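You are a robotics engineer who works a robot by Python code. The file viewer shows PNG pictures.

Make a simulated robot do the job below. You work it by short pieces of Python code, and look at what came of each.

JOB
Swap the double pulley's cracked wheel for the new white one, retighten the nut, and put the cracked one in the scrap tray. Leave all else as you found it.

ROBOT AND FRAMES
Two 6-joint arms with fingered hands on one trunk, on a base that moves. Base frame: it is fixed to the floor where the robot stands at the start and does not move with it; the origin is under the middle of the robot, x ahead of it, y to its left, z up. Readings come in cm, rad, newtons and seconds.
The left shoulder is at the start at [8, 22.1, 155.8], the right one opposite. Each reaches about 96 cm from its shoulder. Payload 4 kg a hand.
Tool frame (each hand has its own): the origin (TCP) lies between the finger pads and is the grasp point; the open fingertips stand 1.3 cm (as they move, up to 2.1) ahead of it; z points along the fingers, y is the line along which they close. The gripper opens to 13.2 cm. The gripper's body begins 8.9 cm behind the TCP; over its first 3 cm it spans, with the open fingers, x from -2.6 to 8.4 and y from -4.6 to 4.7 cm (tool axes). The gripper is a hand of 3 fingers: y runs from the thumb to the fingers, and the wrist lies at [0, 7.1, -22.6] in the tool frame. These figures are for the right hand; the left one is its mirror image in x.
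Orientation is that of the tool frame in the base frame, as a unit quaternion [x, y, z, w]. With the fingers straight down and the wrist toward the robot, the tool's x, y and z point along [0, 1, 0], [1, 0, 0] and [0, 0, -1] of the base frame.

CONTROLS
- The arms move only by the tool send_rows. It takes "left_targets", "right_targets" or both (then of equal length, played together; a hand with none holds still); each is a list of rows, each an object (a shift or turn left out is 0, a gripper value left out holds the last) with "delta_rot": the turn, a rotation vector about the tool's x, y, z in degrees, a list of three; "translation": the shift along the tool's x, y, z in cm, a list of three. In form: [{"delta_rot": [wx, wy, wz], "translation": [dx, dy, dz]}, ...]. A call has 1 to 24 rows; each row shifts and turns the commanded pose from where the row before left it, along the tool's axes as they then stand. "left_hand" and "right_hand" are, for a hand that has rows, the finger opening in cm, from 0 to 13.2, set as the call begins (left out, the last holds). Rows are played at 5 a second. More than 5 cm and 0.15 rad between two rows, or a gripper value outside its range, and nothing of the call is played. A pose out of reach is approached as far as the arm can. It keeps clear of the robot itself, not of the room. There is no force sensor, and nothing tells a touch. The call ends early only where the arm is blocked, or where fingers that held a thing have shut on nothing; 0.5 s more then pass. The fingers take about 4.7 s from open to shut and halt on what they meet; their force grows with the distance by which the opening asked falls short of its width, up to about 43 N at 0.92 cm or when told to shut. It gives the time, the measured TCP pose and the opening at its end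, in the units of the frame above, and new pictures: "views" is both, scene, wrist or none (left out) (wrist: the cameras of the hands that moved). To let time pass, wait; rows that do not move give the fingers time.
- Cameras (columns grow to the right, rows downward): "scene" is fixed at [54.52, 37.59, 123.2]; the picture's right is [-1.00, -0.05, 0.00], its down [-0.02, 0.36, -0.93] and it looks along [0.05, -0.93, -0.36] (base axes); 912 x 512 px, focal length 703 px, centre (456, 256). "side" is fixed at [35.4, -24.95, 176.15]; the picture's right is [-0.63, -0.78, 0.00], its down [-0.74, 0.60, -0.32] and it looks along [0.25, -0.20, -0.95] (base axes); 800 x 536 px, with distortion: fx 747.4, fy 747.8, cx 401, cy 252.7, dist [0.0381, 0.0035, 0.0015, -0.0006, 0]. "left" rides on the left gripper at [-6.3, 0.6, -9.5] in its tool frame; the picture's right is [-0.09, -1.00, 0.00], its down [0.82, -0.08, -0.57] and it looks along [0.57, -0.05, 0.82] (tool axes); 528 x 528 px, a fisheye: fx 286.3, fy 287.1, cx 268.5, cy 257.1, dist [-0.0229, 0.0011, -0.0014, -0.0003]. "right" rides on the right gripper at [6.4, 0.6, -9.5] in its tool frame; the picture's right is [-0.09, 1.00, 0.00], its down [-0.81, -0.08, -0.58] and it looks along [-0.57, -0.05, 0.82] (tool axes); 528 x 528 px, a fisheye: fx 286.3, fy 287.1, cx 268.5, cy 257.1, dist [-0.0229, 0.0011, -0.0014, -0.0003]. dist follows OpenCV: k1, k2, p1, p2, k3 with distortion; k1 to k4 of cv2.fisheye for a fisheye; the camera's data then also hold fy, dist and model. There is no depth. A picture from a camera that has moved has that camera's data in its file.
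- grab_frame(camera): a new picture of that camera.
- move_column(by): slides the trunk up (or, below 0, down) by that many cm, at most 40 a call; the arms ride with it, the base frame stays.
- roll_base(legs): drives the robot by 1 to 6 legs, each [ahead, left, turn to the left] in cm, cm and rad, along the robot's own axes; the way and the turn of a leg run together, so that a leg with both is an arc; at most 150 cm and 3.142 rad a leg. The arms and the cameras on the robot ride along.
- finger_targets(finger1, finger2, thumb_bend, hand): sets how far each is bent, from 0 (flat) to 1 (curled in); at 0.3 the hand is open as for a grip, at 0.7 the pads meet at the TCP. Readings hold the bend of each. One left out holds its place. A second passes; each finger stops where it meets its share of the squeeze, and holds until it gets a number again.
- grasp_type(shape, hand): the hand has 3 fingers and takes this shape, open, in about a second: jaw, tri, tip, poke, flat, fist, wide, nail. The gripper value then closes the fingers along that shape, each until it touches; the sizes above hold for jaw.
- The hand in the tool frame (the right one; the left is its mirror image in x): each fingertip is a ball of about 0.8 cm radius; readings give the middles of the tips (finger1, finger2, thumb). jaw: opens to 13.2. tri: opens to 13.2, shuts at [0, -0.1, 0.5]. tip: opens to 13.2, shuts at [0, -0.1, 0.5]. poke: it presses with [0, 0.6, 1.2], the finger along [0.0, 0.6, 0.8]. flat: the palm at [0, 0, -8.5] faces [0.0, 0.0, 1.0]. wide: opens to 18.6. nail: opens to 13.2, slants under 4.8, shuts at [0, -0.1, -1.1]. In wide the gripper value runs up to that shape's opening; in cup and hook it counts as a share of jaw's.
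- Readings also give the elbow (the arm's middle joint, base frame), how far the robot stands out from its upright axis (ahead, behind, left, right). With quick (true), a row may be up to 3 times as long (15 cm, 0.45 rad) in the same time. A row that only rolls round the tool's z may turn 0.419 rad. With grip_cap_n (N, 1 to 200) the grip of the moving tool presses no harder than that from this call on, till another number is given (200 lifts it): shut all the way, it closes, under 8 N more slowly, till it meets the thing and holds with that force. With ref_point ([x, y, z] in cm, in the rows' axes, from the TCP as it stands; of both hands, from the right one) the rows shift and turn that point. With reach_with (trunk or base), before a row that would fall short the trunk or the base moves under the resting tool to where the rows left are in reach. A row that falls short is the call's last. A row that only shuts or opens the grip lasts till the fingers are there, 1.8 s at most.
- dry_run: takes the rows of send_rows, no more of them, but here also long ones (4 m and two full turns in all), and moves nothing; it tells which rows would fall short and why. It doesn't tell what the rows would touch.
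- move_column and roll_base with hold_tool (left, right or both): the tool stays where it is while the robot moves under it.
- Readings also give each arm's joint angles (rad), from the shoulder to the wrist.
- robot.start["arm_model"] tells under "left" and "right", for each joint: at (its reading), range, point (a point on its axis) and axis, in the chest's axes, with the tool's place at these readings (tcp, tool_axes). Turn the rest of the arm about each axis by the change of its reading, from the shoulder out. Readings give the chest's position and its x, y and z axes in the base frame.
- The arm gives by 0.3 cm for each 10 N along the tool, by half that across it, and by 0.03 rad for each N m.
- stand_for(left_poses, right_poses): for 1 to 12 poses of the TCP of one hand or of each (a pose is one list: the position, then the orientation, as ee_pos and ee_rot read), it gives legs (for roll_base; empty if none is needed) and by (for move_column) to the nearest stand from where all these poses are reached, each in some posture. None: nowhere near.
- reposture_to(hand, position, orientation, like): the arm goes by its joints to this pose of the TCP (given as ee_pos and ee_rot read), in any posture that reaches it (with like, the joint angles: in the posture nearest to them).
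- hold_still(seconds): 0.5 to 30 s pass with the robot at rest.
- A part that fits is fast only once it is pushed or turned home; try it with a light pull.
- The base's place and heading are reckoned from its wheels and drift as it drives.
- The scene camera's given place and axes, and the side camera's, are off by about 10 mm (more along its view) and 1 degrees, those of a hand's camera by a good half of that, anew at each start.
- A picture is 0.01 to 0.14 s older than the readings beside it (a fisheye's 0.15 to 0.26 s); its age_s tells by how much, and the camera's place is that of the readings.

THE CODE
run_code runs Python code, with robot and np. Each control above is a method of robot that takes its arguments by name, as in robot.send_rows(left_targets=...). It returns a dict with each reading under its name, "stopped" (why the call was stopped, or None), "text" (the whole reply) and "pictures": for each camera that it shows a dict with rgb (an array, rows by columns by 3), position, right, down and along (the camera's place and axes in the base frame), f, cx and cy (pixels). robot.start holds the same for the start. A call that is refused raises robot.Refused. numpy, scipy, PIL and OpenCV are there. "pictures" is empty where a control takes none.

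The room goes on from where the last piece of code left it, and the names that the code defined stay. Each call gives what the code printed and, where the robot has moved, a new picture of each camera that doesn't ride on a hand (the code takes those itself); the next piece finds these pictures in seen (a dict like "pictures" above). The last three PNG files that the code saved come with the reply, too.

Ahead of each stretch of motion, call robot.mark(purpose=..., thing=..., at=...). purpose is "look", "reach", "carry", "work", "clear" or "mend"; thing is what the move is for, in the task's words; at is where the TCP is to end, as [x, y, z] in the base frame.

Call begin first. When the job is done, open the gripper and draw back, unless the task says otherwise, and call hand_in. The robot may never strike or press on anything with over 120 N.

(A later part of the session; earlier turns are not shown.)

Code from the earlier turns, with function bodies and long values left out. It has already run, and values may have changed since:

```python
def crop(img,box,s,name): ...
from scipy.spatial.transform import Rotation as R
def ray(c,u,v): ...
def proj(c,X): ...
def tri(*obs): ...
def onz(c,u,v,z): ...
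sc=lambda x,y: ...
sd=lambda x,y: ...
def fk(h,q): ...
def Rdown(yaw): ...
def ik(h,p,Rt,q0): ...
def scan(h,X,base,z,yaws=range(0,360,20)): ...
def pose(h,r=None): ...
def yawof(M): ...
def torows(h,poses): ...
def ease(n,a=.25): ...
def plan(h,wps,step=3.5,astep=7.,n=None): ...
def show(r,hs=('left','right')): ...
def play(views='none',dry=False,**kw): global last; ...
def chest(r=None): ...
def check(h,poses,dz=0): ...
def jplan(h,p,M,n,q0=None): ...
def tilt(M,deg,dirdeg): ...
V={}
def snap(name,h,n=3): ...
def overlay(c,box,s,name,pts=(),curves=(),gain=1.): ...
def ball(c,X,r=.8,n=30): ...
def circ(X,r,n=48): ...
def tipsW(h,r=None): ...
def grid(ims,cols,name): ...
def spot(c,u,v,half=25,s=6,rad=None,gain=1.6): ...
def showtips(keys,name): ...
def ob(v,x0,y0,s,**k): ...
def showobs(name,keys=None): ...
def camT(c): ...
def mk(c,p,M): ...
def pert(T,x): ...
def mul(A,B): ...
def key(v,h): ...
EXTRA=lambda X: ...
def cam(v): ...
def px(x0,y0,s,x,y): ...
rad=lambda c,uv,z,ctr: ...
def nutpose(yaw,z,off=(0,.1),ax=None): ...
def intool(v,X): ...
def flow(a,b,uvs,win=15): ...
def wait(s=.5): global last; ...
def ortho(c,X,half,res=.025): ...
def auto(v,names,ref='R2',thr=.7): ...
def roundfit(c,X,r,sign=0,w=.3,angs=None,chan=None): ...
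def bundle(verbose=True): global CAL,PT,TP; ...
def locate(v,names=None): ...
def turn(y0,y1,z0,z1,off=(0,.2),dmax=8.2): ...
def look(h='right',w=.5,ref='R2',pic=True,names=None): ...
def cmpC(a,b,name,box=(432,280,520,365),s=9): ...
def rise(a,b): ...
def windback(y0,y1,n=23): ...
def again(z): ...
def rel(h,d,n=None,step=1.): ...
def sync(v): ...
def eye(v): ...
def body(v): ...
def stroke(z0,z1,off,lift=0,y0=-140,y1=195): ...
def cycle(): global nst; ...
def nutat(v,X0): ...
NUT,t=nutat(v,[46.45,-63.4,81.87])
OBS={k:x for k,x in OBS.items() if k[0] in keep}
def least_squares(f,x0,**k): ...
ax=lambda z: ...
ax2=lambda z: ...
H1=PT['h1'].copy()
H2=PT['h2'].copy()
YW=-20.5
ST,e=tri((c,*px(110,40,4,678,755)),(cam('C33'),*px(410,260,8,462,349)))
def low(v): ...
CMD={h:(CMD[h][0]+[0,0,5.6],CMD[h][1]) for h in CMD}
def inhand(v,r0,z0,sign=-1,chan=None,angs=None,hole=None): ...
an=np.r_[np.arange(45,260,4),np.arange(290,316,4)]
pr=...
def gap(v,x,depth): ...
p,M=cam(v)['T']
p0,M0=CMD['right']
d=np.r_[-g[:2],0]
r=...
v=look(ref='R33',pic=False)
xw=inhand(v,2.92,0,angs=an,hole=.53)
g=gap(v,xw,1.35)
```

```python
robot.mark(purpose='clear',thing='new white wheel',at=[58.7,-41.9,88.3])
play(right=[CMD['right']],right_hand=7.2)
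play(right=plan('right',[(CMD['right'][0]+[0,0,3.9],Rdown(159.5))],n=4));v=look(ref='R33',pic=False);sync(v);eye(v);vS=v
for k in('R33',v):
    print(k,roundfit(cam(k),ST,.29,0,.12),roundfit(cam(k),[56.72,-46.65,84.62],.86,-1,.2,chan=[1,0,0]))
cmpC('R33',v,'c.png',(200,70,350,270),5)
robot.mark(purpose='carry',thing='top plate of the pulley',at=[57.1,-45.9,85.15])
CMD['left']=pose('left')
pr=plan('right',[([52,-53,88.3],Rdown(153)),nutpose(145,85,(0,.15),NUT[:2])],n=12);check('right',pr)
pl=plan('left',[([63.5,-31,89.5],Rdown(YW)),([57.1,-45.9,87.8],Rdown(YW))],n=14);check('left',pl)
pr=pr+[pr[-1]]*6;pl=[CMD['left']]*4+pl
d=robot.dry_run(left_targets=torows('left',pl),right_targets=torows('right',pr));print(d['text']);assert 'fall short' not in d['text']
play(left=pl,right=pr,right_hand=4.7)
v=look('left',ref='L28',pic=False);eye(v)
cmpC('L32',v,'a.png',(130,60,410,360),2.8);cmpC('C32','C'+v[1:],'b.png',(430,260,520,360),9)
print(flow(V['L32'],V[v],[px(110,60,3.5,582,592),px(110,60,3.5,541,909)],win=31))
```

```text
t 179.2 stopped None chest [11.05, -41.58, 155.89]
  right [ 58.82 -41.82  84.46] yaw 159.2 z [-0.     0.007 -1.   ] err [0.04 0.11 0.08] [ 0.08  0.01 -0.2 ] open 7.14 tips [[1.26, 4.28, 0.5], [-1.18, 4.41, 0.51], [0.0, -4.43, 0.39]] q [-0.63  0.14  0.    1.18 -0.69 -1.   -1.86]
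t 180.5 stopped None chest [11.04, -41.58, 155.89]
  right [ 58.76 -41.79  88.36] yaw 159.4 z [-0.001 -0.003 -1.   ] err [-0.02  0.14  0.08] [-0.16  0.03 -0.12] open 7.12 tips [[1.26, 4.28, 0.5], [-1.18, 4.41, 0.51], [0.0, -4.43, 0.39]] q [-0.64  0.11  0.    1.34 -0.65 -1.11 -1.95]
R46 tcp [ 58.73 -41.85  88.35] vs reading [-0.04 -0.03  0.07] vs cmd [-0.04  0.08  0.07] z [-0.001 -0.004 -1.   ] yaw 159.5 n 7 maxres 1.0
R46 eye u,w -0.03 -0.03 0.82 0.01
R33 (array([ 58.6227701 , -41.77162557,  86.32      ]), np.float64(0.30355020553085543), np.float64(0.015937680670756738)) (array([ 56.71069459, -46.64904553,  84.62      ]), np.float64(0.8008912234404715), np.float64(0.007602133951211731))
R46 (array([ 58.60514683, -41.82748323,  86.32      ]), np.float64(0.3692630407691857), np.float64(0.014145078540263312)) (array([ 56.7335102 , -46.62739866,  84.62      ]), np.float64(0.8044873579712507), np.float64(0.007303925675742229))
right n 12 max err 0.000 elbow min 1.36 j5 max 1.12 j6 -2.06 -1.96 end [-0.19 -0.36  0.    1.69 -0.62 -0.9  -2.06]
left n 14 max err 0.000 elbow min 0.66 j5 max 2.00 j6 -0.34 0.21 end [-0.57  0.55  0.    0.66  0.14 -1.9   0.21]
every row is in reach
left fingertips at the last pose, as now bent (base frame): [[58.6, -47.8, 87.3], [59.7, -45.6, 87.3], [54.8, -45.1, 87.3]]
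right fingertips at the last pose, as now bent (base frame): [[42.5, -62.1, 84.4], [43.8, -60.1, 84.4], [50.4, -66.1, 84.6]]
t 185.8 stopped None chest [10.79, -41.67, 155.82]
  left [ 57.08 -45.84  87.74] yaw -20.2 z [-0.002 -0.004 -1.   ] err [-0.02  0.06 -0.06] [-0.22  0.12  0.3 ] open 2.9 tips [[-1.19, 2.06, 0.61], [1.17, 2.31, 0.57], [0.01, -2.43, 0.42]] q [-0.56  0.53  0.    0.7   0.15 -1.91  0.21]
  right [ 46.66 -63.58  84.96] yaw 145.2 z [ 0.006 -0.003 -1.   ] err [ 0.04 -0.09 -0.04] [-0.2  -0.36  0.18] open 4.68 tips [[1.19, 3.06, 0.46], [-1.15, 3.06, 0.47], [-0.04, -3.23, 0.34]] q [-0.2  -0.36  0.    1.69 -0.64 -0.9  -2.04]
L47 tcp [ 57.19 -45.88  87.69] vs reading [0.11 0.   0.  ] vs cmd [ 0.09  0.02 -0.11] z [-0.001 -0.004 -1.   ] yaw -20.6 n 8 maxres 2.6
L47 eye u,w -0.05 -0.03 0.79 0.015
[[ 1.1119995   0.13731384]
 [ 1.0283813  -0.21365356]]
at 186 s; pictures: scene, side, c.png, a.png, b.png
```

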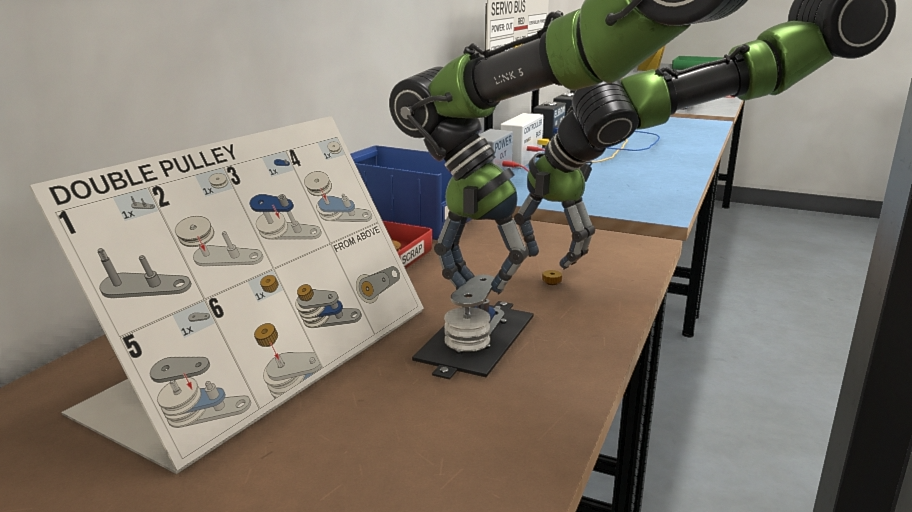

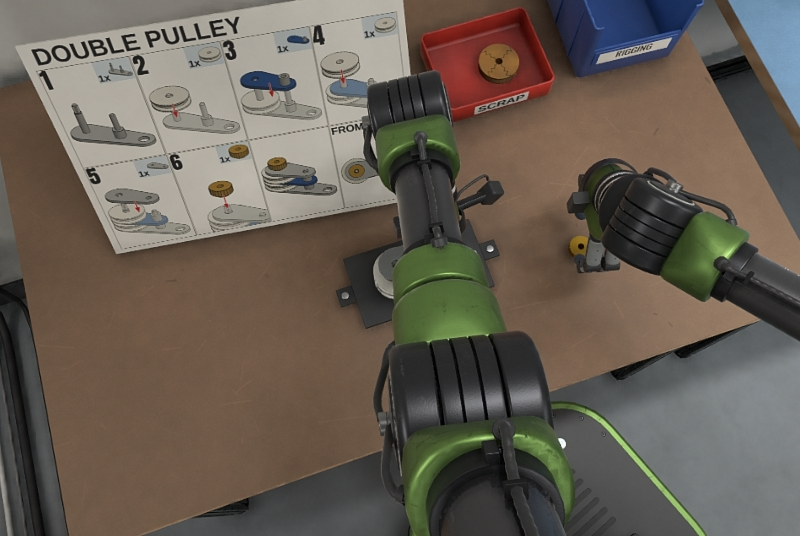

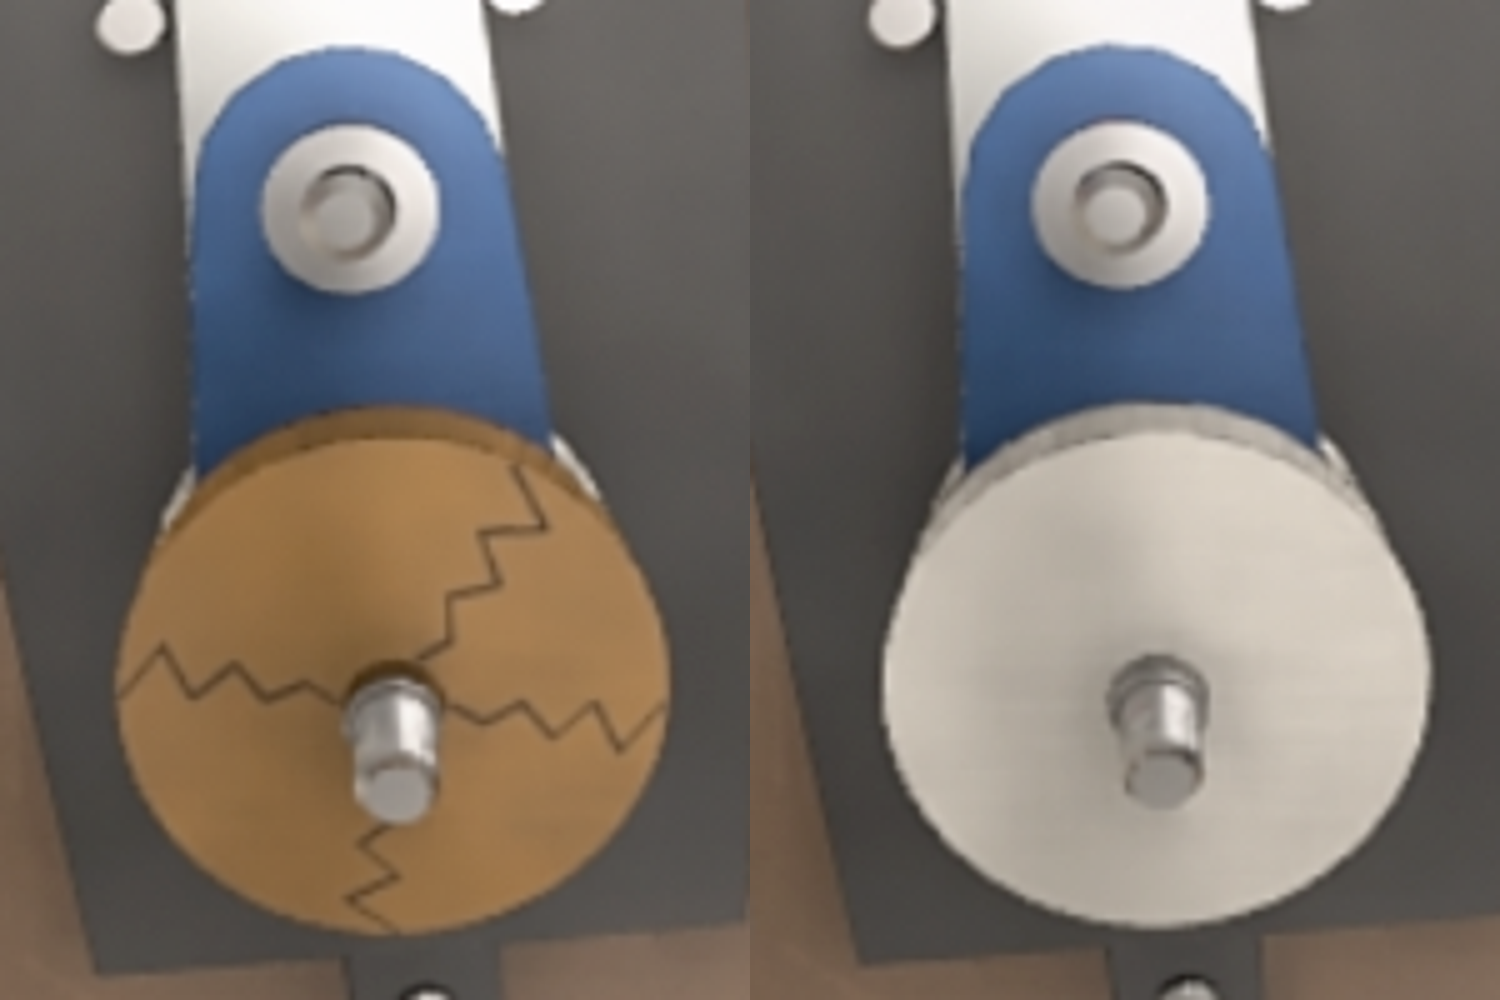

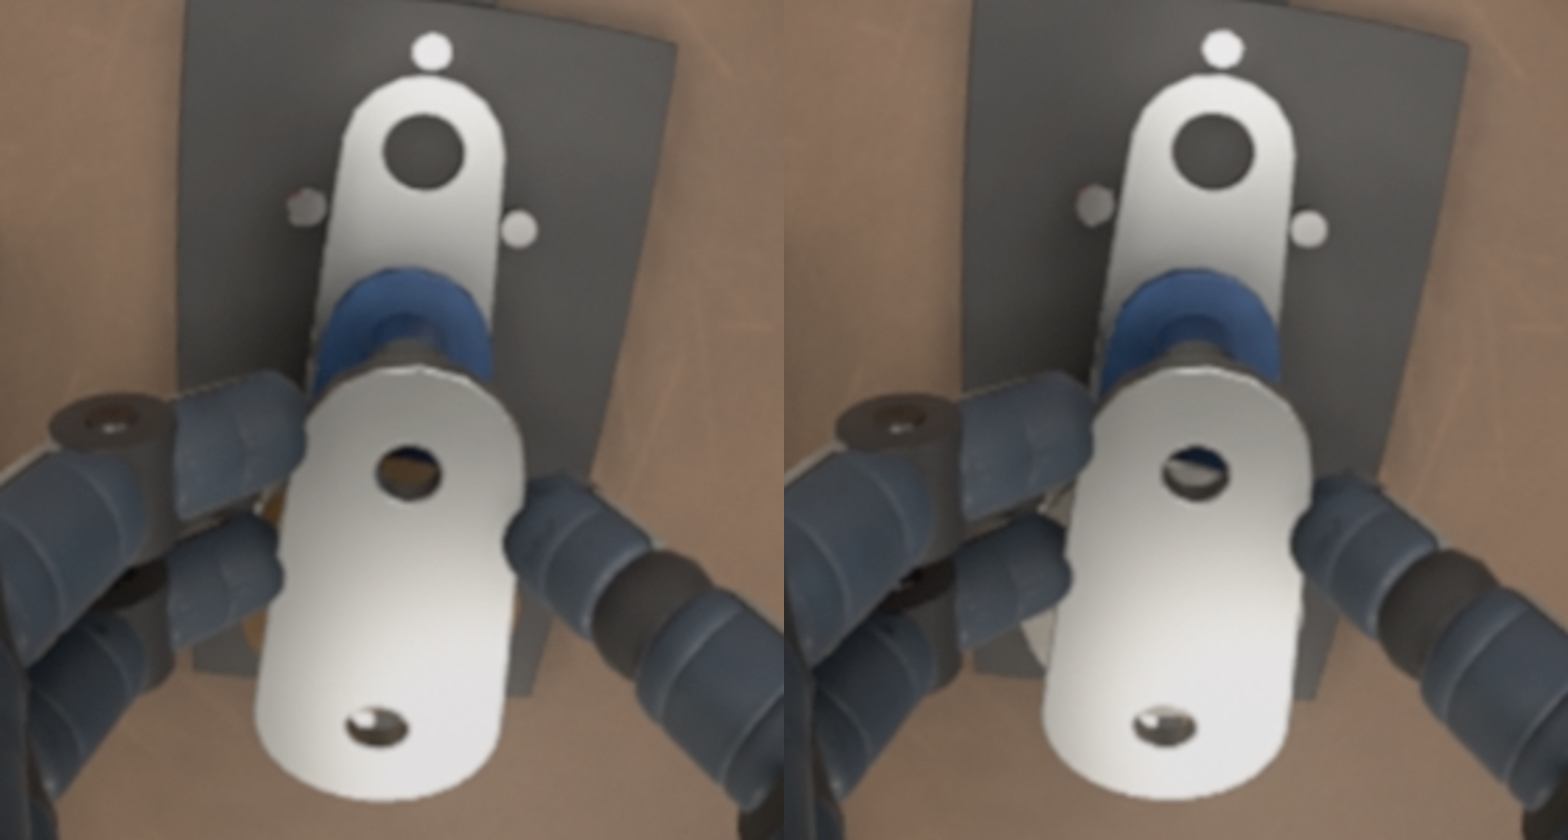

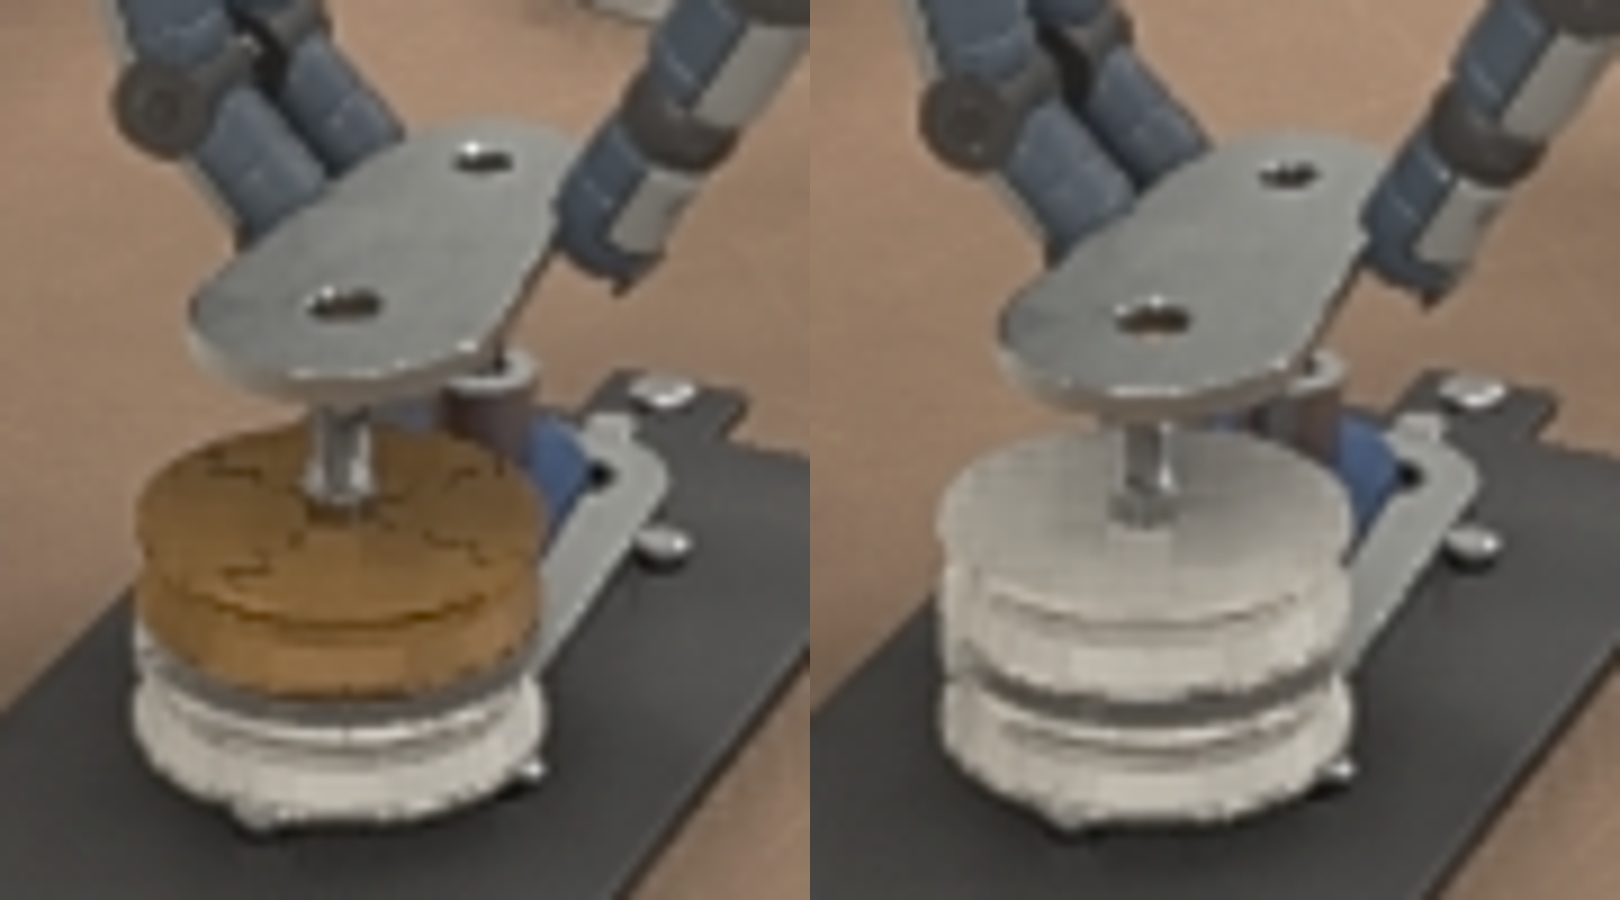

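```python
def holes(v,z1,z2):
    c=cam(v);p,M=c['T']
    a=roundfit(c,p+M@[4.3,0,z1],.52,1,.2);b=roundfit(c,p+M@[-.87,0,z2],.44,1,.2);return a,b
a,b=holes(v,.12,.02);print(a,b)
A=tri((cam(v),*proj(cam(v),a[0])[0]),(cam('C47'),*px(430,260,9,342,320)));B=tri((cam(v),*proj(cam(v),b[0])[0]),(cam('C47'),*px(430,260,9,478,175)))
print(A,B,intool(v,A[0]),intool(v,B[0]))
Wc=roundfit(cam('R46'),[58.6,-41.8,84.45],2.92,-1,.3,angs=np.arange(-40,180,5))[0];print('wheel',Wc)
ST2=np.array([58.66,-41.78,86.32]);PIN=np.array([56.75,-46.63,85.29])
print(A[0]-ST2,B[0]-PIN)
zA,zB=intool(v,A[0])[2],intool(v,B[0])[2]
def fitmove(v,A,B,dz):
    p,M=cam(v)['T'];an_=lambda d:np.arctan2(d[1],d[0]);da=an_(PIN-ST2)-an_(B-A);Rz=R.from_euler('z',da).as_matrix()
    m=(A+B)/2;m2=(ST2+PIN)/2;m2[2]=m[2];q=Rz@(p-m)+m2;print('shift',(q-p).round(2),'turn',np.degrees(da).round(2));return q+[0,0,dz],Rz@M
q,M=fitmove(v,A[0],B[0],0)
assert np.linalg.norm(q-cam(v)['T'][0])<.25
sync(v)
play(left=plan('left',[(q-[0,0,.5],M),(q-[0,0,1.65],M)],step=.45));v=look('left',ref='L28',pic=False);eye(v)
a,b=holes(v,zA,zB);print(a[0]-ST2,b[0]-PIN)
cmpC('L31',v,'a.png',(200,160,350,360),5);cmpC('C31','C'+v[1:],'b.png',(430,260,520,360),9)
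```

```text
(array([ 58.59896086, -41.92165209,  87.54971126]), np.float64(0.538714755432959), np.float64(0.019075571011743786)) (array([ 56.85588522, -46.67055137,  87.66987118]), np.float64(0.44062799440973693), np.float64(0.014880636058621888))
(array([ 58.6 , -41.8 ,  87.43]), [0.04, 0.04]) (array([ 56.84, -46.63,  87.6 ]), [0.02, 0.02]) [ 4.3139039  -0.11642923  0.2395778 ] [-0.82716352 -0.06795485  0.08965789]
wheel [ 58.64954373 -41.75262742  84.45      ]
[-0.06 -0.02  1.11] [0.09 0.   2.31]
shift [-0.06  0.02  0.  ] turn -1.47
t 187.9 stopped None chest [10.79, -41.67, 155.82]
  left [ 57.02 -45.7   86.1 ] yaw -21.8 z [ 0.003 -0.001 -1.   ] err [-0.12  0.15  0.06] [ 0.19 -0.21  0.27] open 2.9 tips [[-1.19, 2.06, 0.61], [1.17, 2.31, 0.57], [0.01, -2.43, 0.42]] q [-0.57  0.58  0.    0.56  0.13 -1.82  0.18]
L48 tcp [ 57.09 -45.84  86.04] vs reading [ 0.02 -0.02  0.  ] vs cmd [-0.05  0.02 -0.  ] z [ 0.003 -0.001 -1.   ] yaw -21.8 n 8 maxres 1.8
L48 eye u,w -0.05 -0.06 0.8 0.013
[-0.04013681  0.01708955 -0.52121619] [-0.00901742  0.04330243  0.65611552]
at 188 s; pictures: scene, side, a.png, b.png
```

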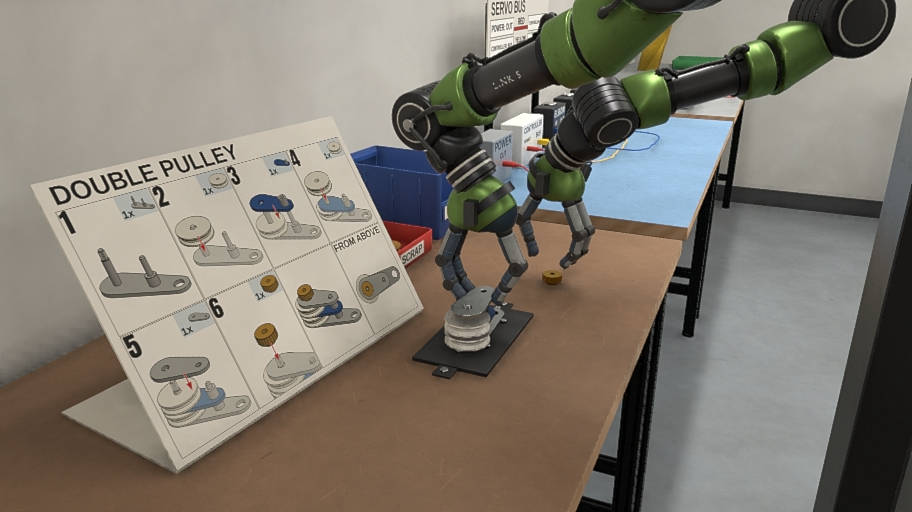

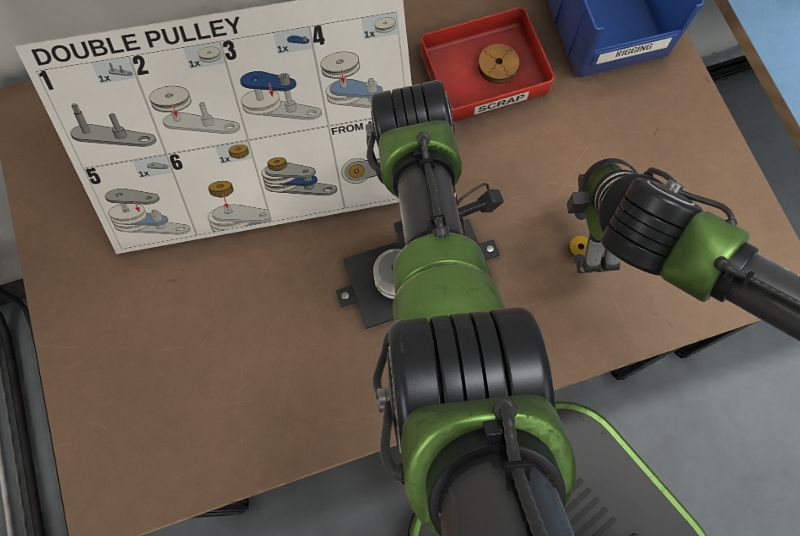

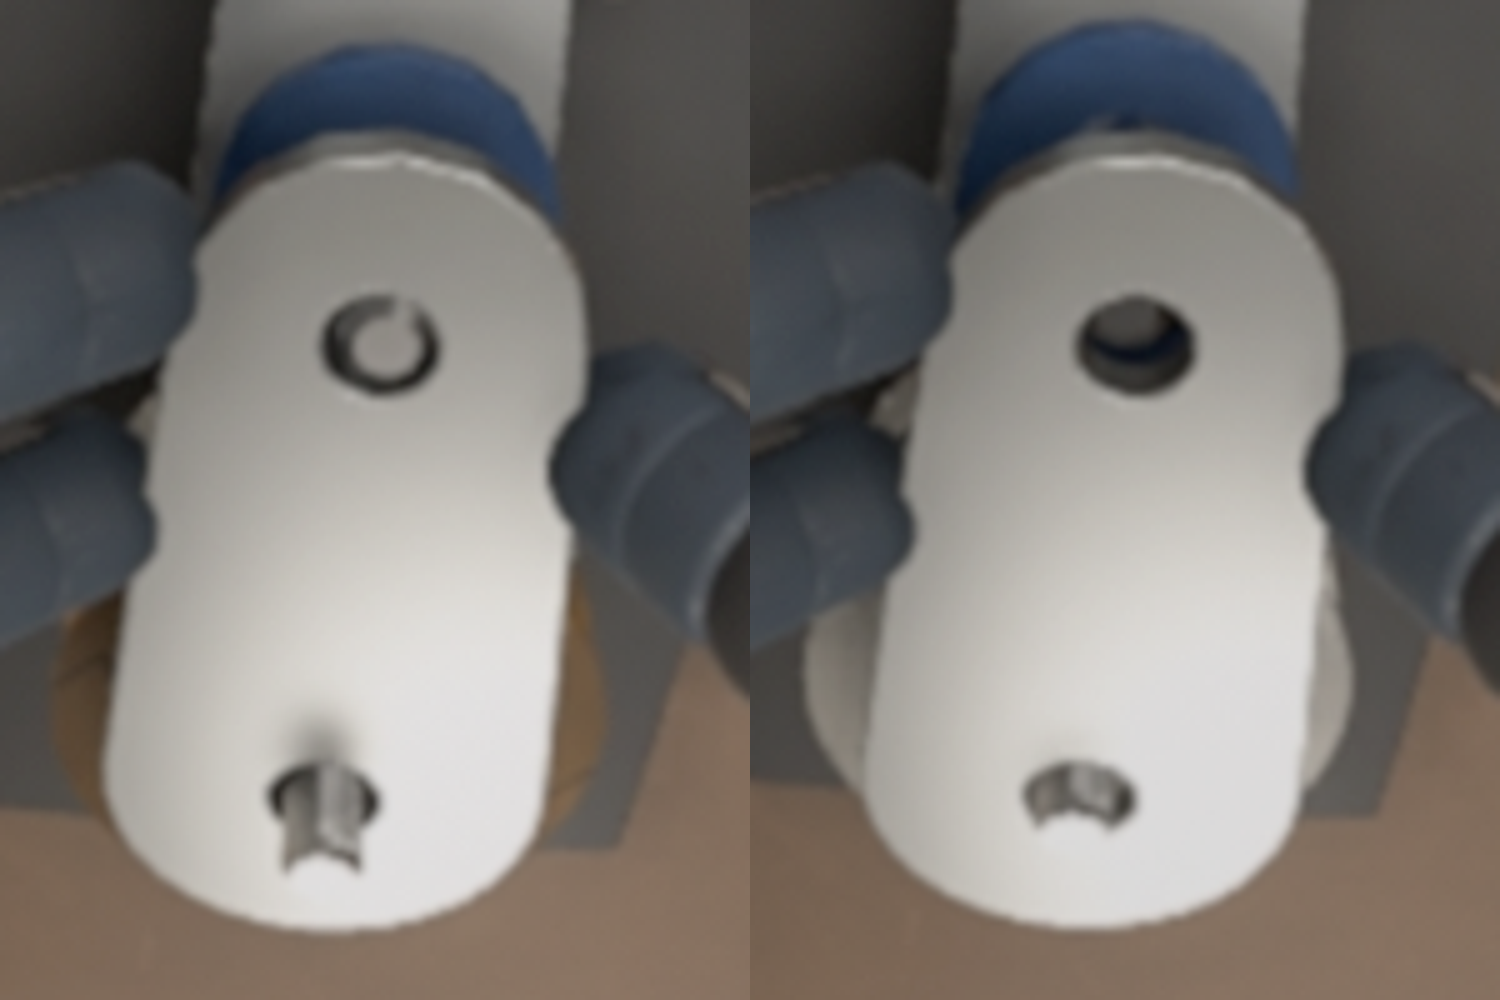

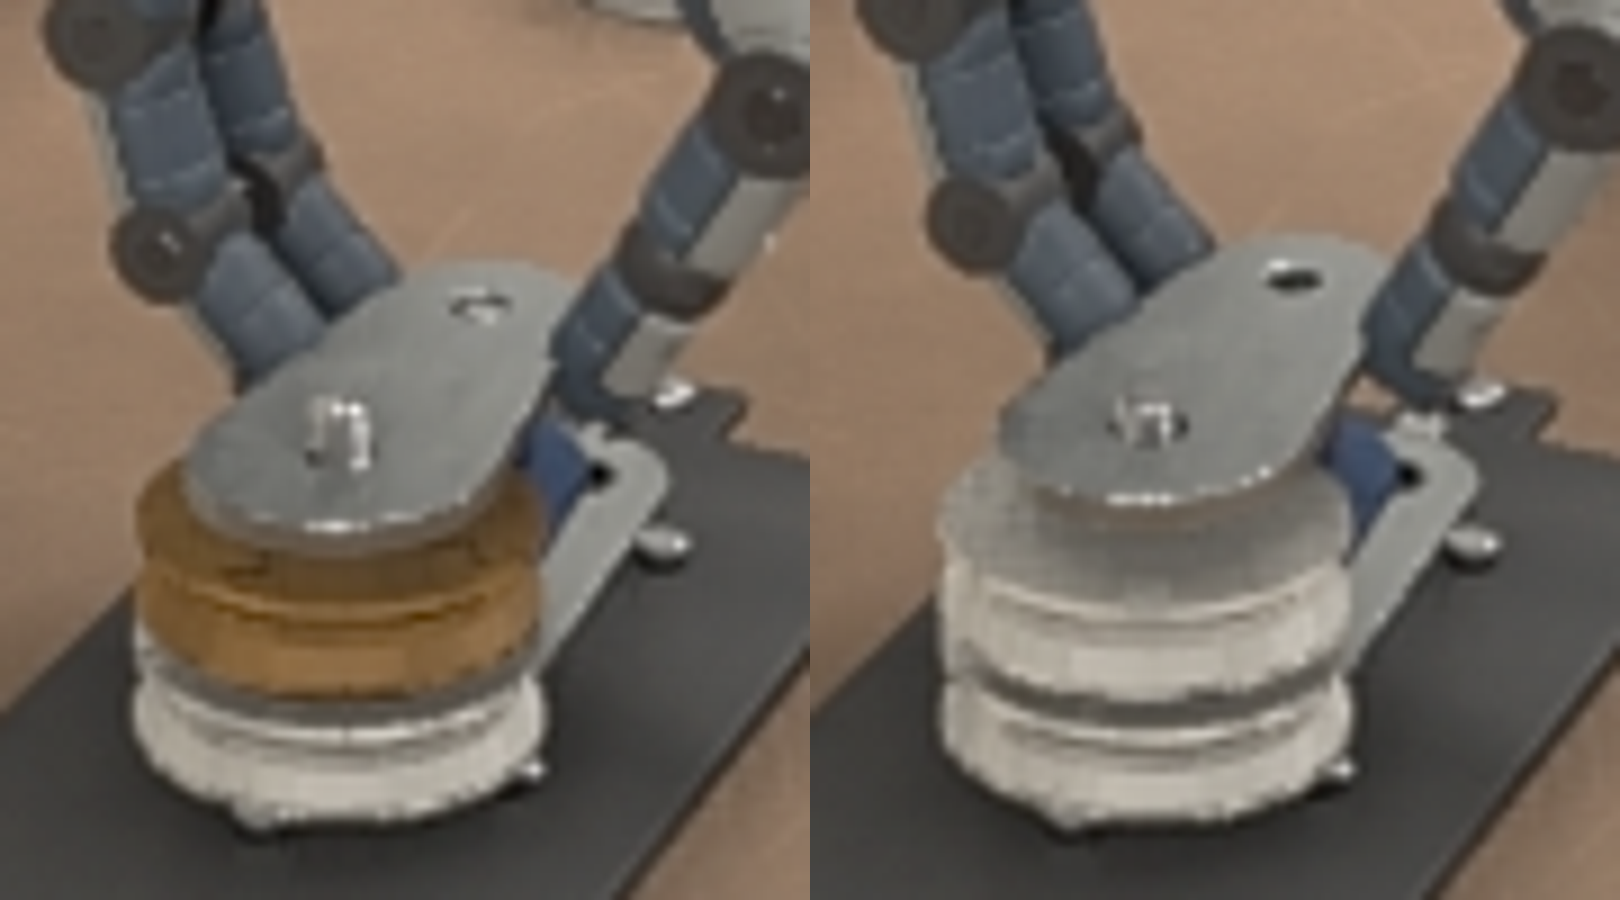

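```python
sync(v)
play(left=rel('left',[.025,-.035,-.9],n=5));v=look('left',ref='L28',pic=False);eye(v);low(v)
a,b=holes(v,zA,zB);print(a[0],b[0],H1,H2)
cmpC('L30',v,'a.png',(200,160,350,360),5);cmpC('C30','C'+v[1:],'b.png',(430,260,520,360),9)
```

```text
t 189.9 stopped None chest [10.79, -41.67, 155.82]
  left [ 57.01 -45.87  85.25] yaw -21.8 z [ 0.003 -0.001 -1.   ] err [-0.1   0.    0.11] [0.   0.   0.02] open 2.9 tips [[-1.19, 2.06, 0.61], [1.17, 2.31, 0.57], [0.01, -2.43, 0.42]] q [-0.57  0.63  0.    0.44  0.12 -1.75  0.17]
L49 tcp [ 57.12 -45.9   85.12] vs reading [ 0.03 -0.   -0.05] vs cmd [ 0.01 -0.03 -0.01] z [ 0.004 -0.001 -1.   ] yaw -21.7 n 8 maxres 2.2
L49 eye u,w -0.05 -0.06 0.8 0.011
L49 lower wheel lift -0.01
[ 58.64089564 -41.79016223  84.8841643 ] [ 56.78606608 -46.62059946  85.03197897] [ 58.618142   -41.83584785  84.95553343] [ 56.784118   -46.69547909  85.0850751 ]
at 190 s; pictures: scene, side, a.png, b.png
```

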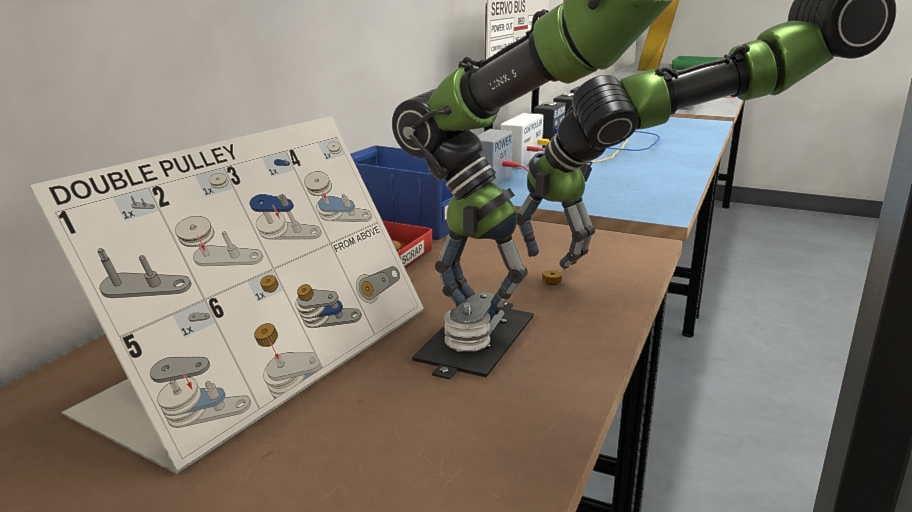

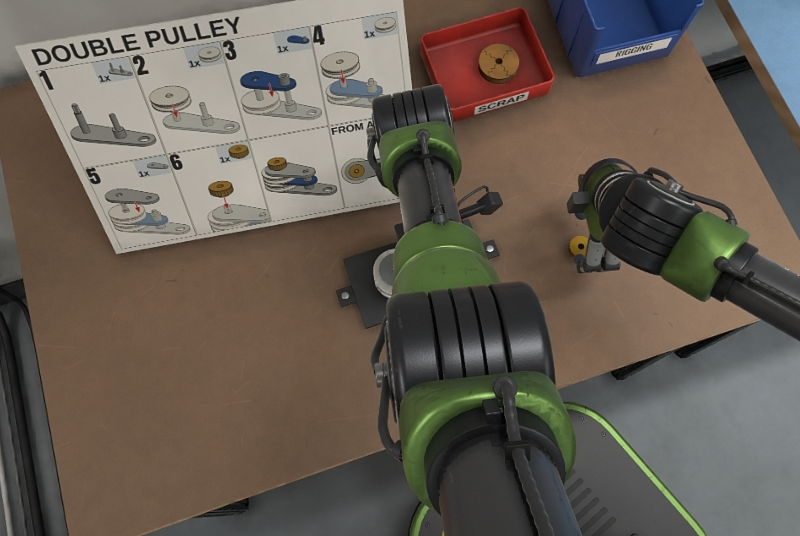

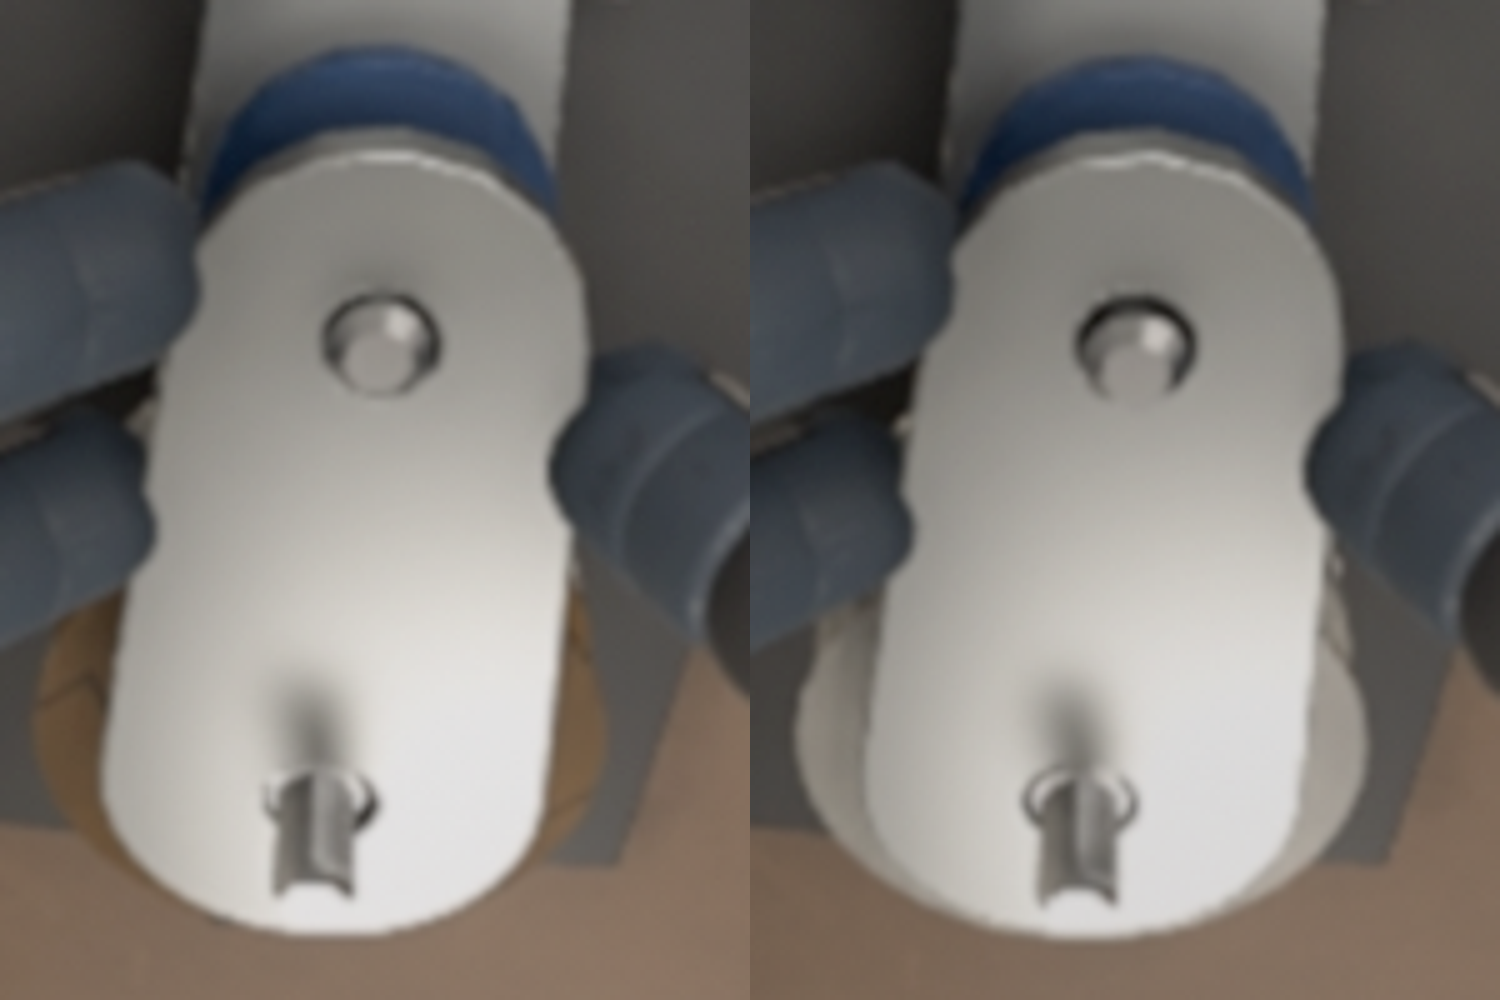

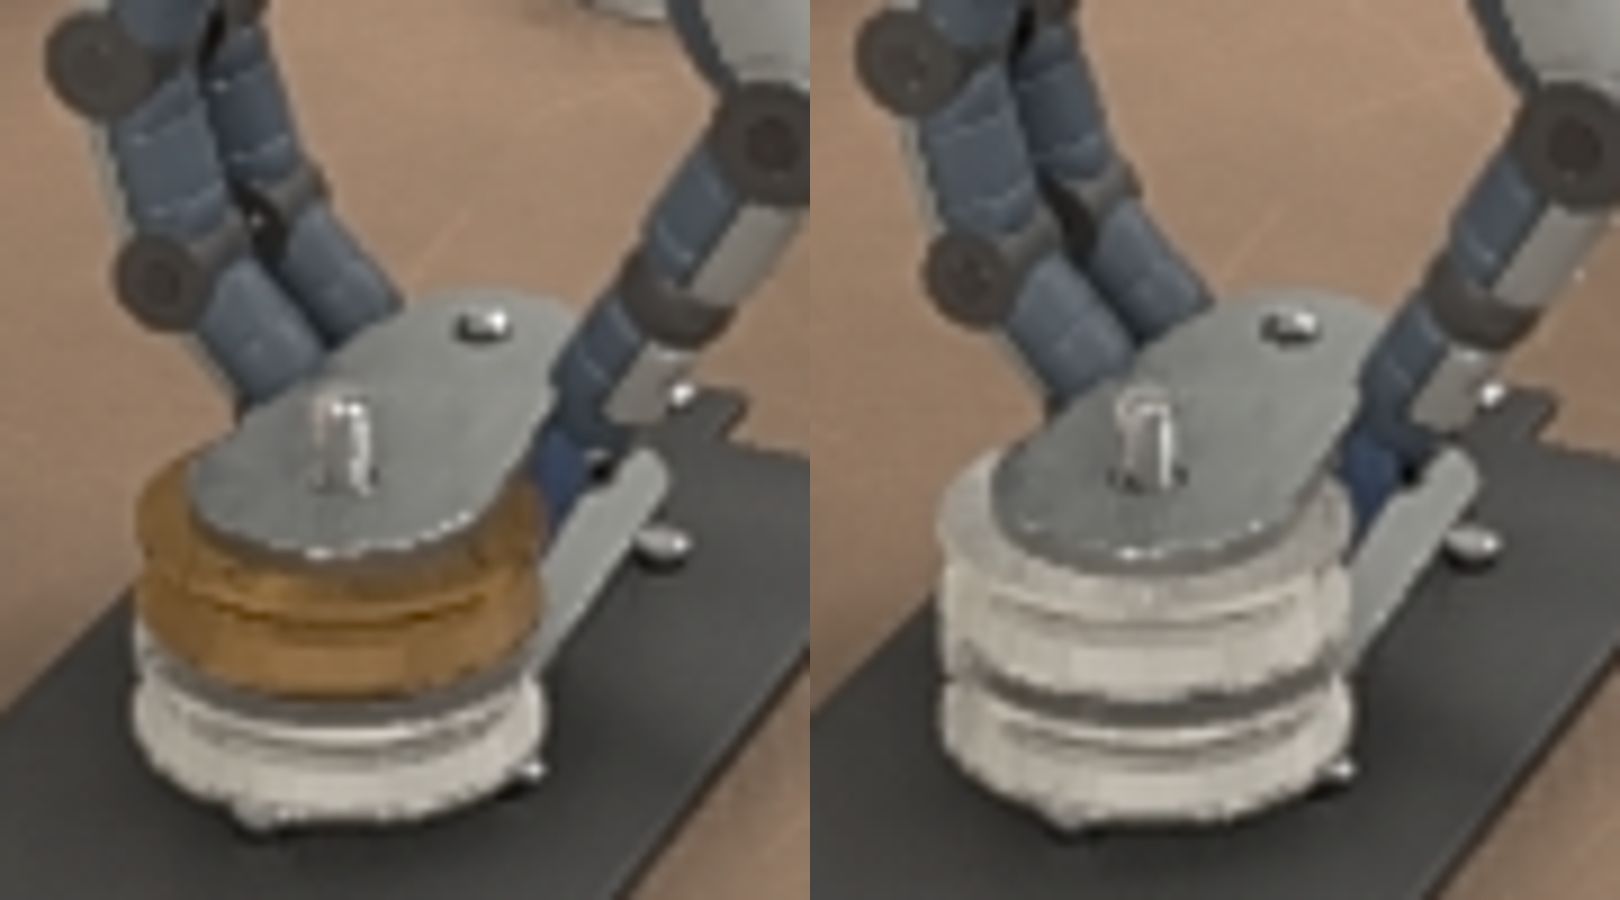

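```python
v=look(w=0,ref='R27' if ('R27','scrR') in OBS else 'R26',pic=False);Y,t=nutat(v,NUT);sync(v)
robot.mark(purpose='clear',thing='top plate of the pulley',at=[69.6,-18,92.8])
play(left=[CMD['left']],left_hand=5.6)
p0=CMD['left'][0]
pl=plan('left',[(p0+[0,0,3],Rdown(-21.5)),([63.5,-31,89.6],Rdown(YW)),([69.6,-18,92.8],Rdown(YW))],step=[1.2,3,3]);check('left',pl)
pr=plan('right',[nutpose(145,Y[2]-.13,(0.02,.18),Y[:2])],n=6);pr=[CMD['right']]*(len(pl)-6)+pr
robot.mark(purpose='reach',thing='nut',at=pr[-1][0].round(1).tolist())
play(left=pl,right=pr)
v=look(ref='R26',pic=False);Y,t=nutat(v,Y);low(v)
cmpC('S27','S'+v[1:],'a.png',(365,230,485,310),7);cmpC('C27','C'+v[1:],'b.png');crop(V[v]['rgb'],(130,120,430,340),3,'c.png')
```

```text
R50 tcp [ 46.73 -63.56  84.89] vs reading [ 0.02  0.01 -0.03] vs cmd [ 0.1  -0.08 -0.11] z [ 0.009 -0.005 -1.   ] yaw 145.2 n 6 maxres 2.3
R50 nut (array([ 46.44, -63.41,  81.66]), [0.0, 0.0]) 0.42 0.01 in tool [0.04 0.36 3.22]
t 191.6 stopped None chest [10.79, -41.67, 155.82]
  left [ 56.99 -45.85  85.23] yaw -21.8 z [ 0.003 -0.001 -1.   ] err [-0.12  0.02  0.09] [0.   0.   0.02] open 5.49 tips [[-1.21, 3.64, 0.59], [1.19, 3.61, 0.51], [-0.01, -3.64, 0.38]] q [-0.57  0.63  0.    0.44  0.12 -1.75  0.17]
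left n 16 max err 0.000 elbow min 0.39 j5 max 2.00 j6 -0.35 0.2 end [-0.02  0.66  0.    0.64 -0.23 -1.95 -0.35]
t 196.0 stopped None chest [10.99, -41.63, 155.78]
  left [ 69.58 -18.08  92.64] yaw -20.8 z [-0.001 -0.003 -1.   ] err [-0.02 -0.08 -0.16] [-0.16  0.03 -0.28] open 5.5 tips [[-1.21, 3.64, 0.59], [1.19, 3.61, 0.51], [-0.01, -3.64, 0.38]] q [-0.01  0.63  0.    0.69 -0.24 -1.97 -0.37]
  right [ 46.52 -63.45  81.58] yaw 144.8 z [-0.008  0.003 -1.   ] err [-0.08  0.05  0.05] [ 0.15  0.46 -0.23] open 4.68 tips [[1.19, 3.06, 0.46], [-1.15, 3.06, 0.47], [-0.04, -3.23, 0.34]] q [-0.2  -0.32  0.    1.56 -0.67 -0.84 -1.98]
R51 tcp [ 46.62 -63.48  81.58] vs reading [ 0.07 -0.05  0.04] vs cmd [0.02 0.01 0.05] z [-0.007  0.002 -1.   ] yaw 144.8 n 5 maxres 0.4
R51 nut (array([ 46.43, -63.44,  81.64]), [0.02, 0.02]) 0.42 0.008 in tool [ 0.07  0.18 -0.06]
R51 lower wheel lift -0.01
at 197 s; pictures: scene, side, a.png, b.png, c.png
```

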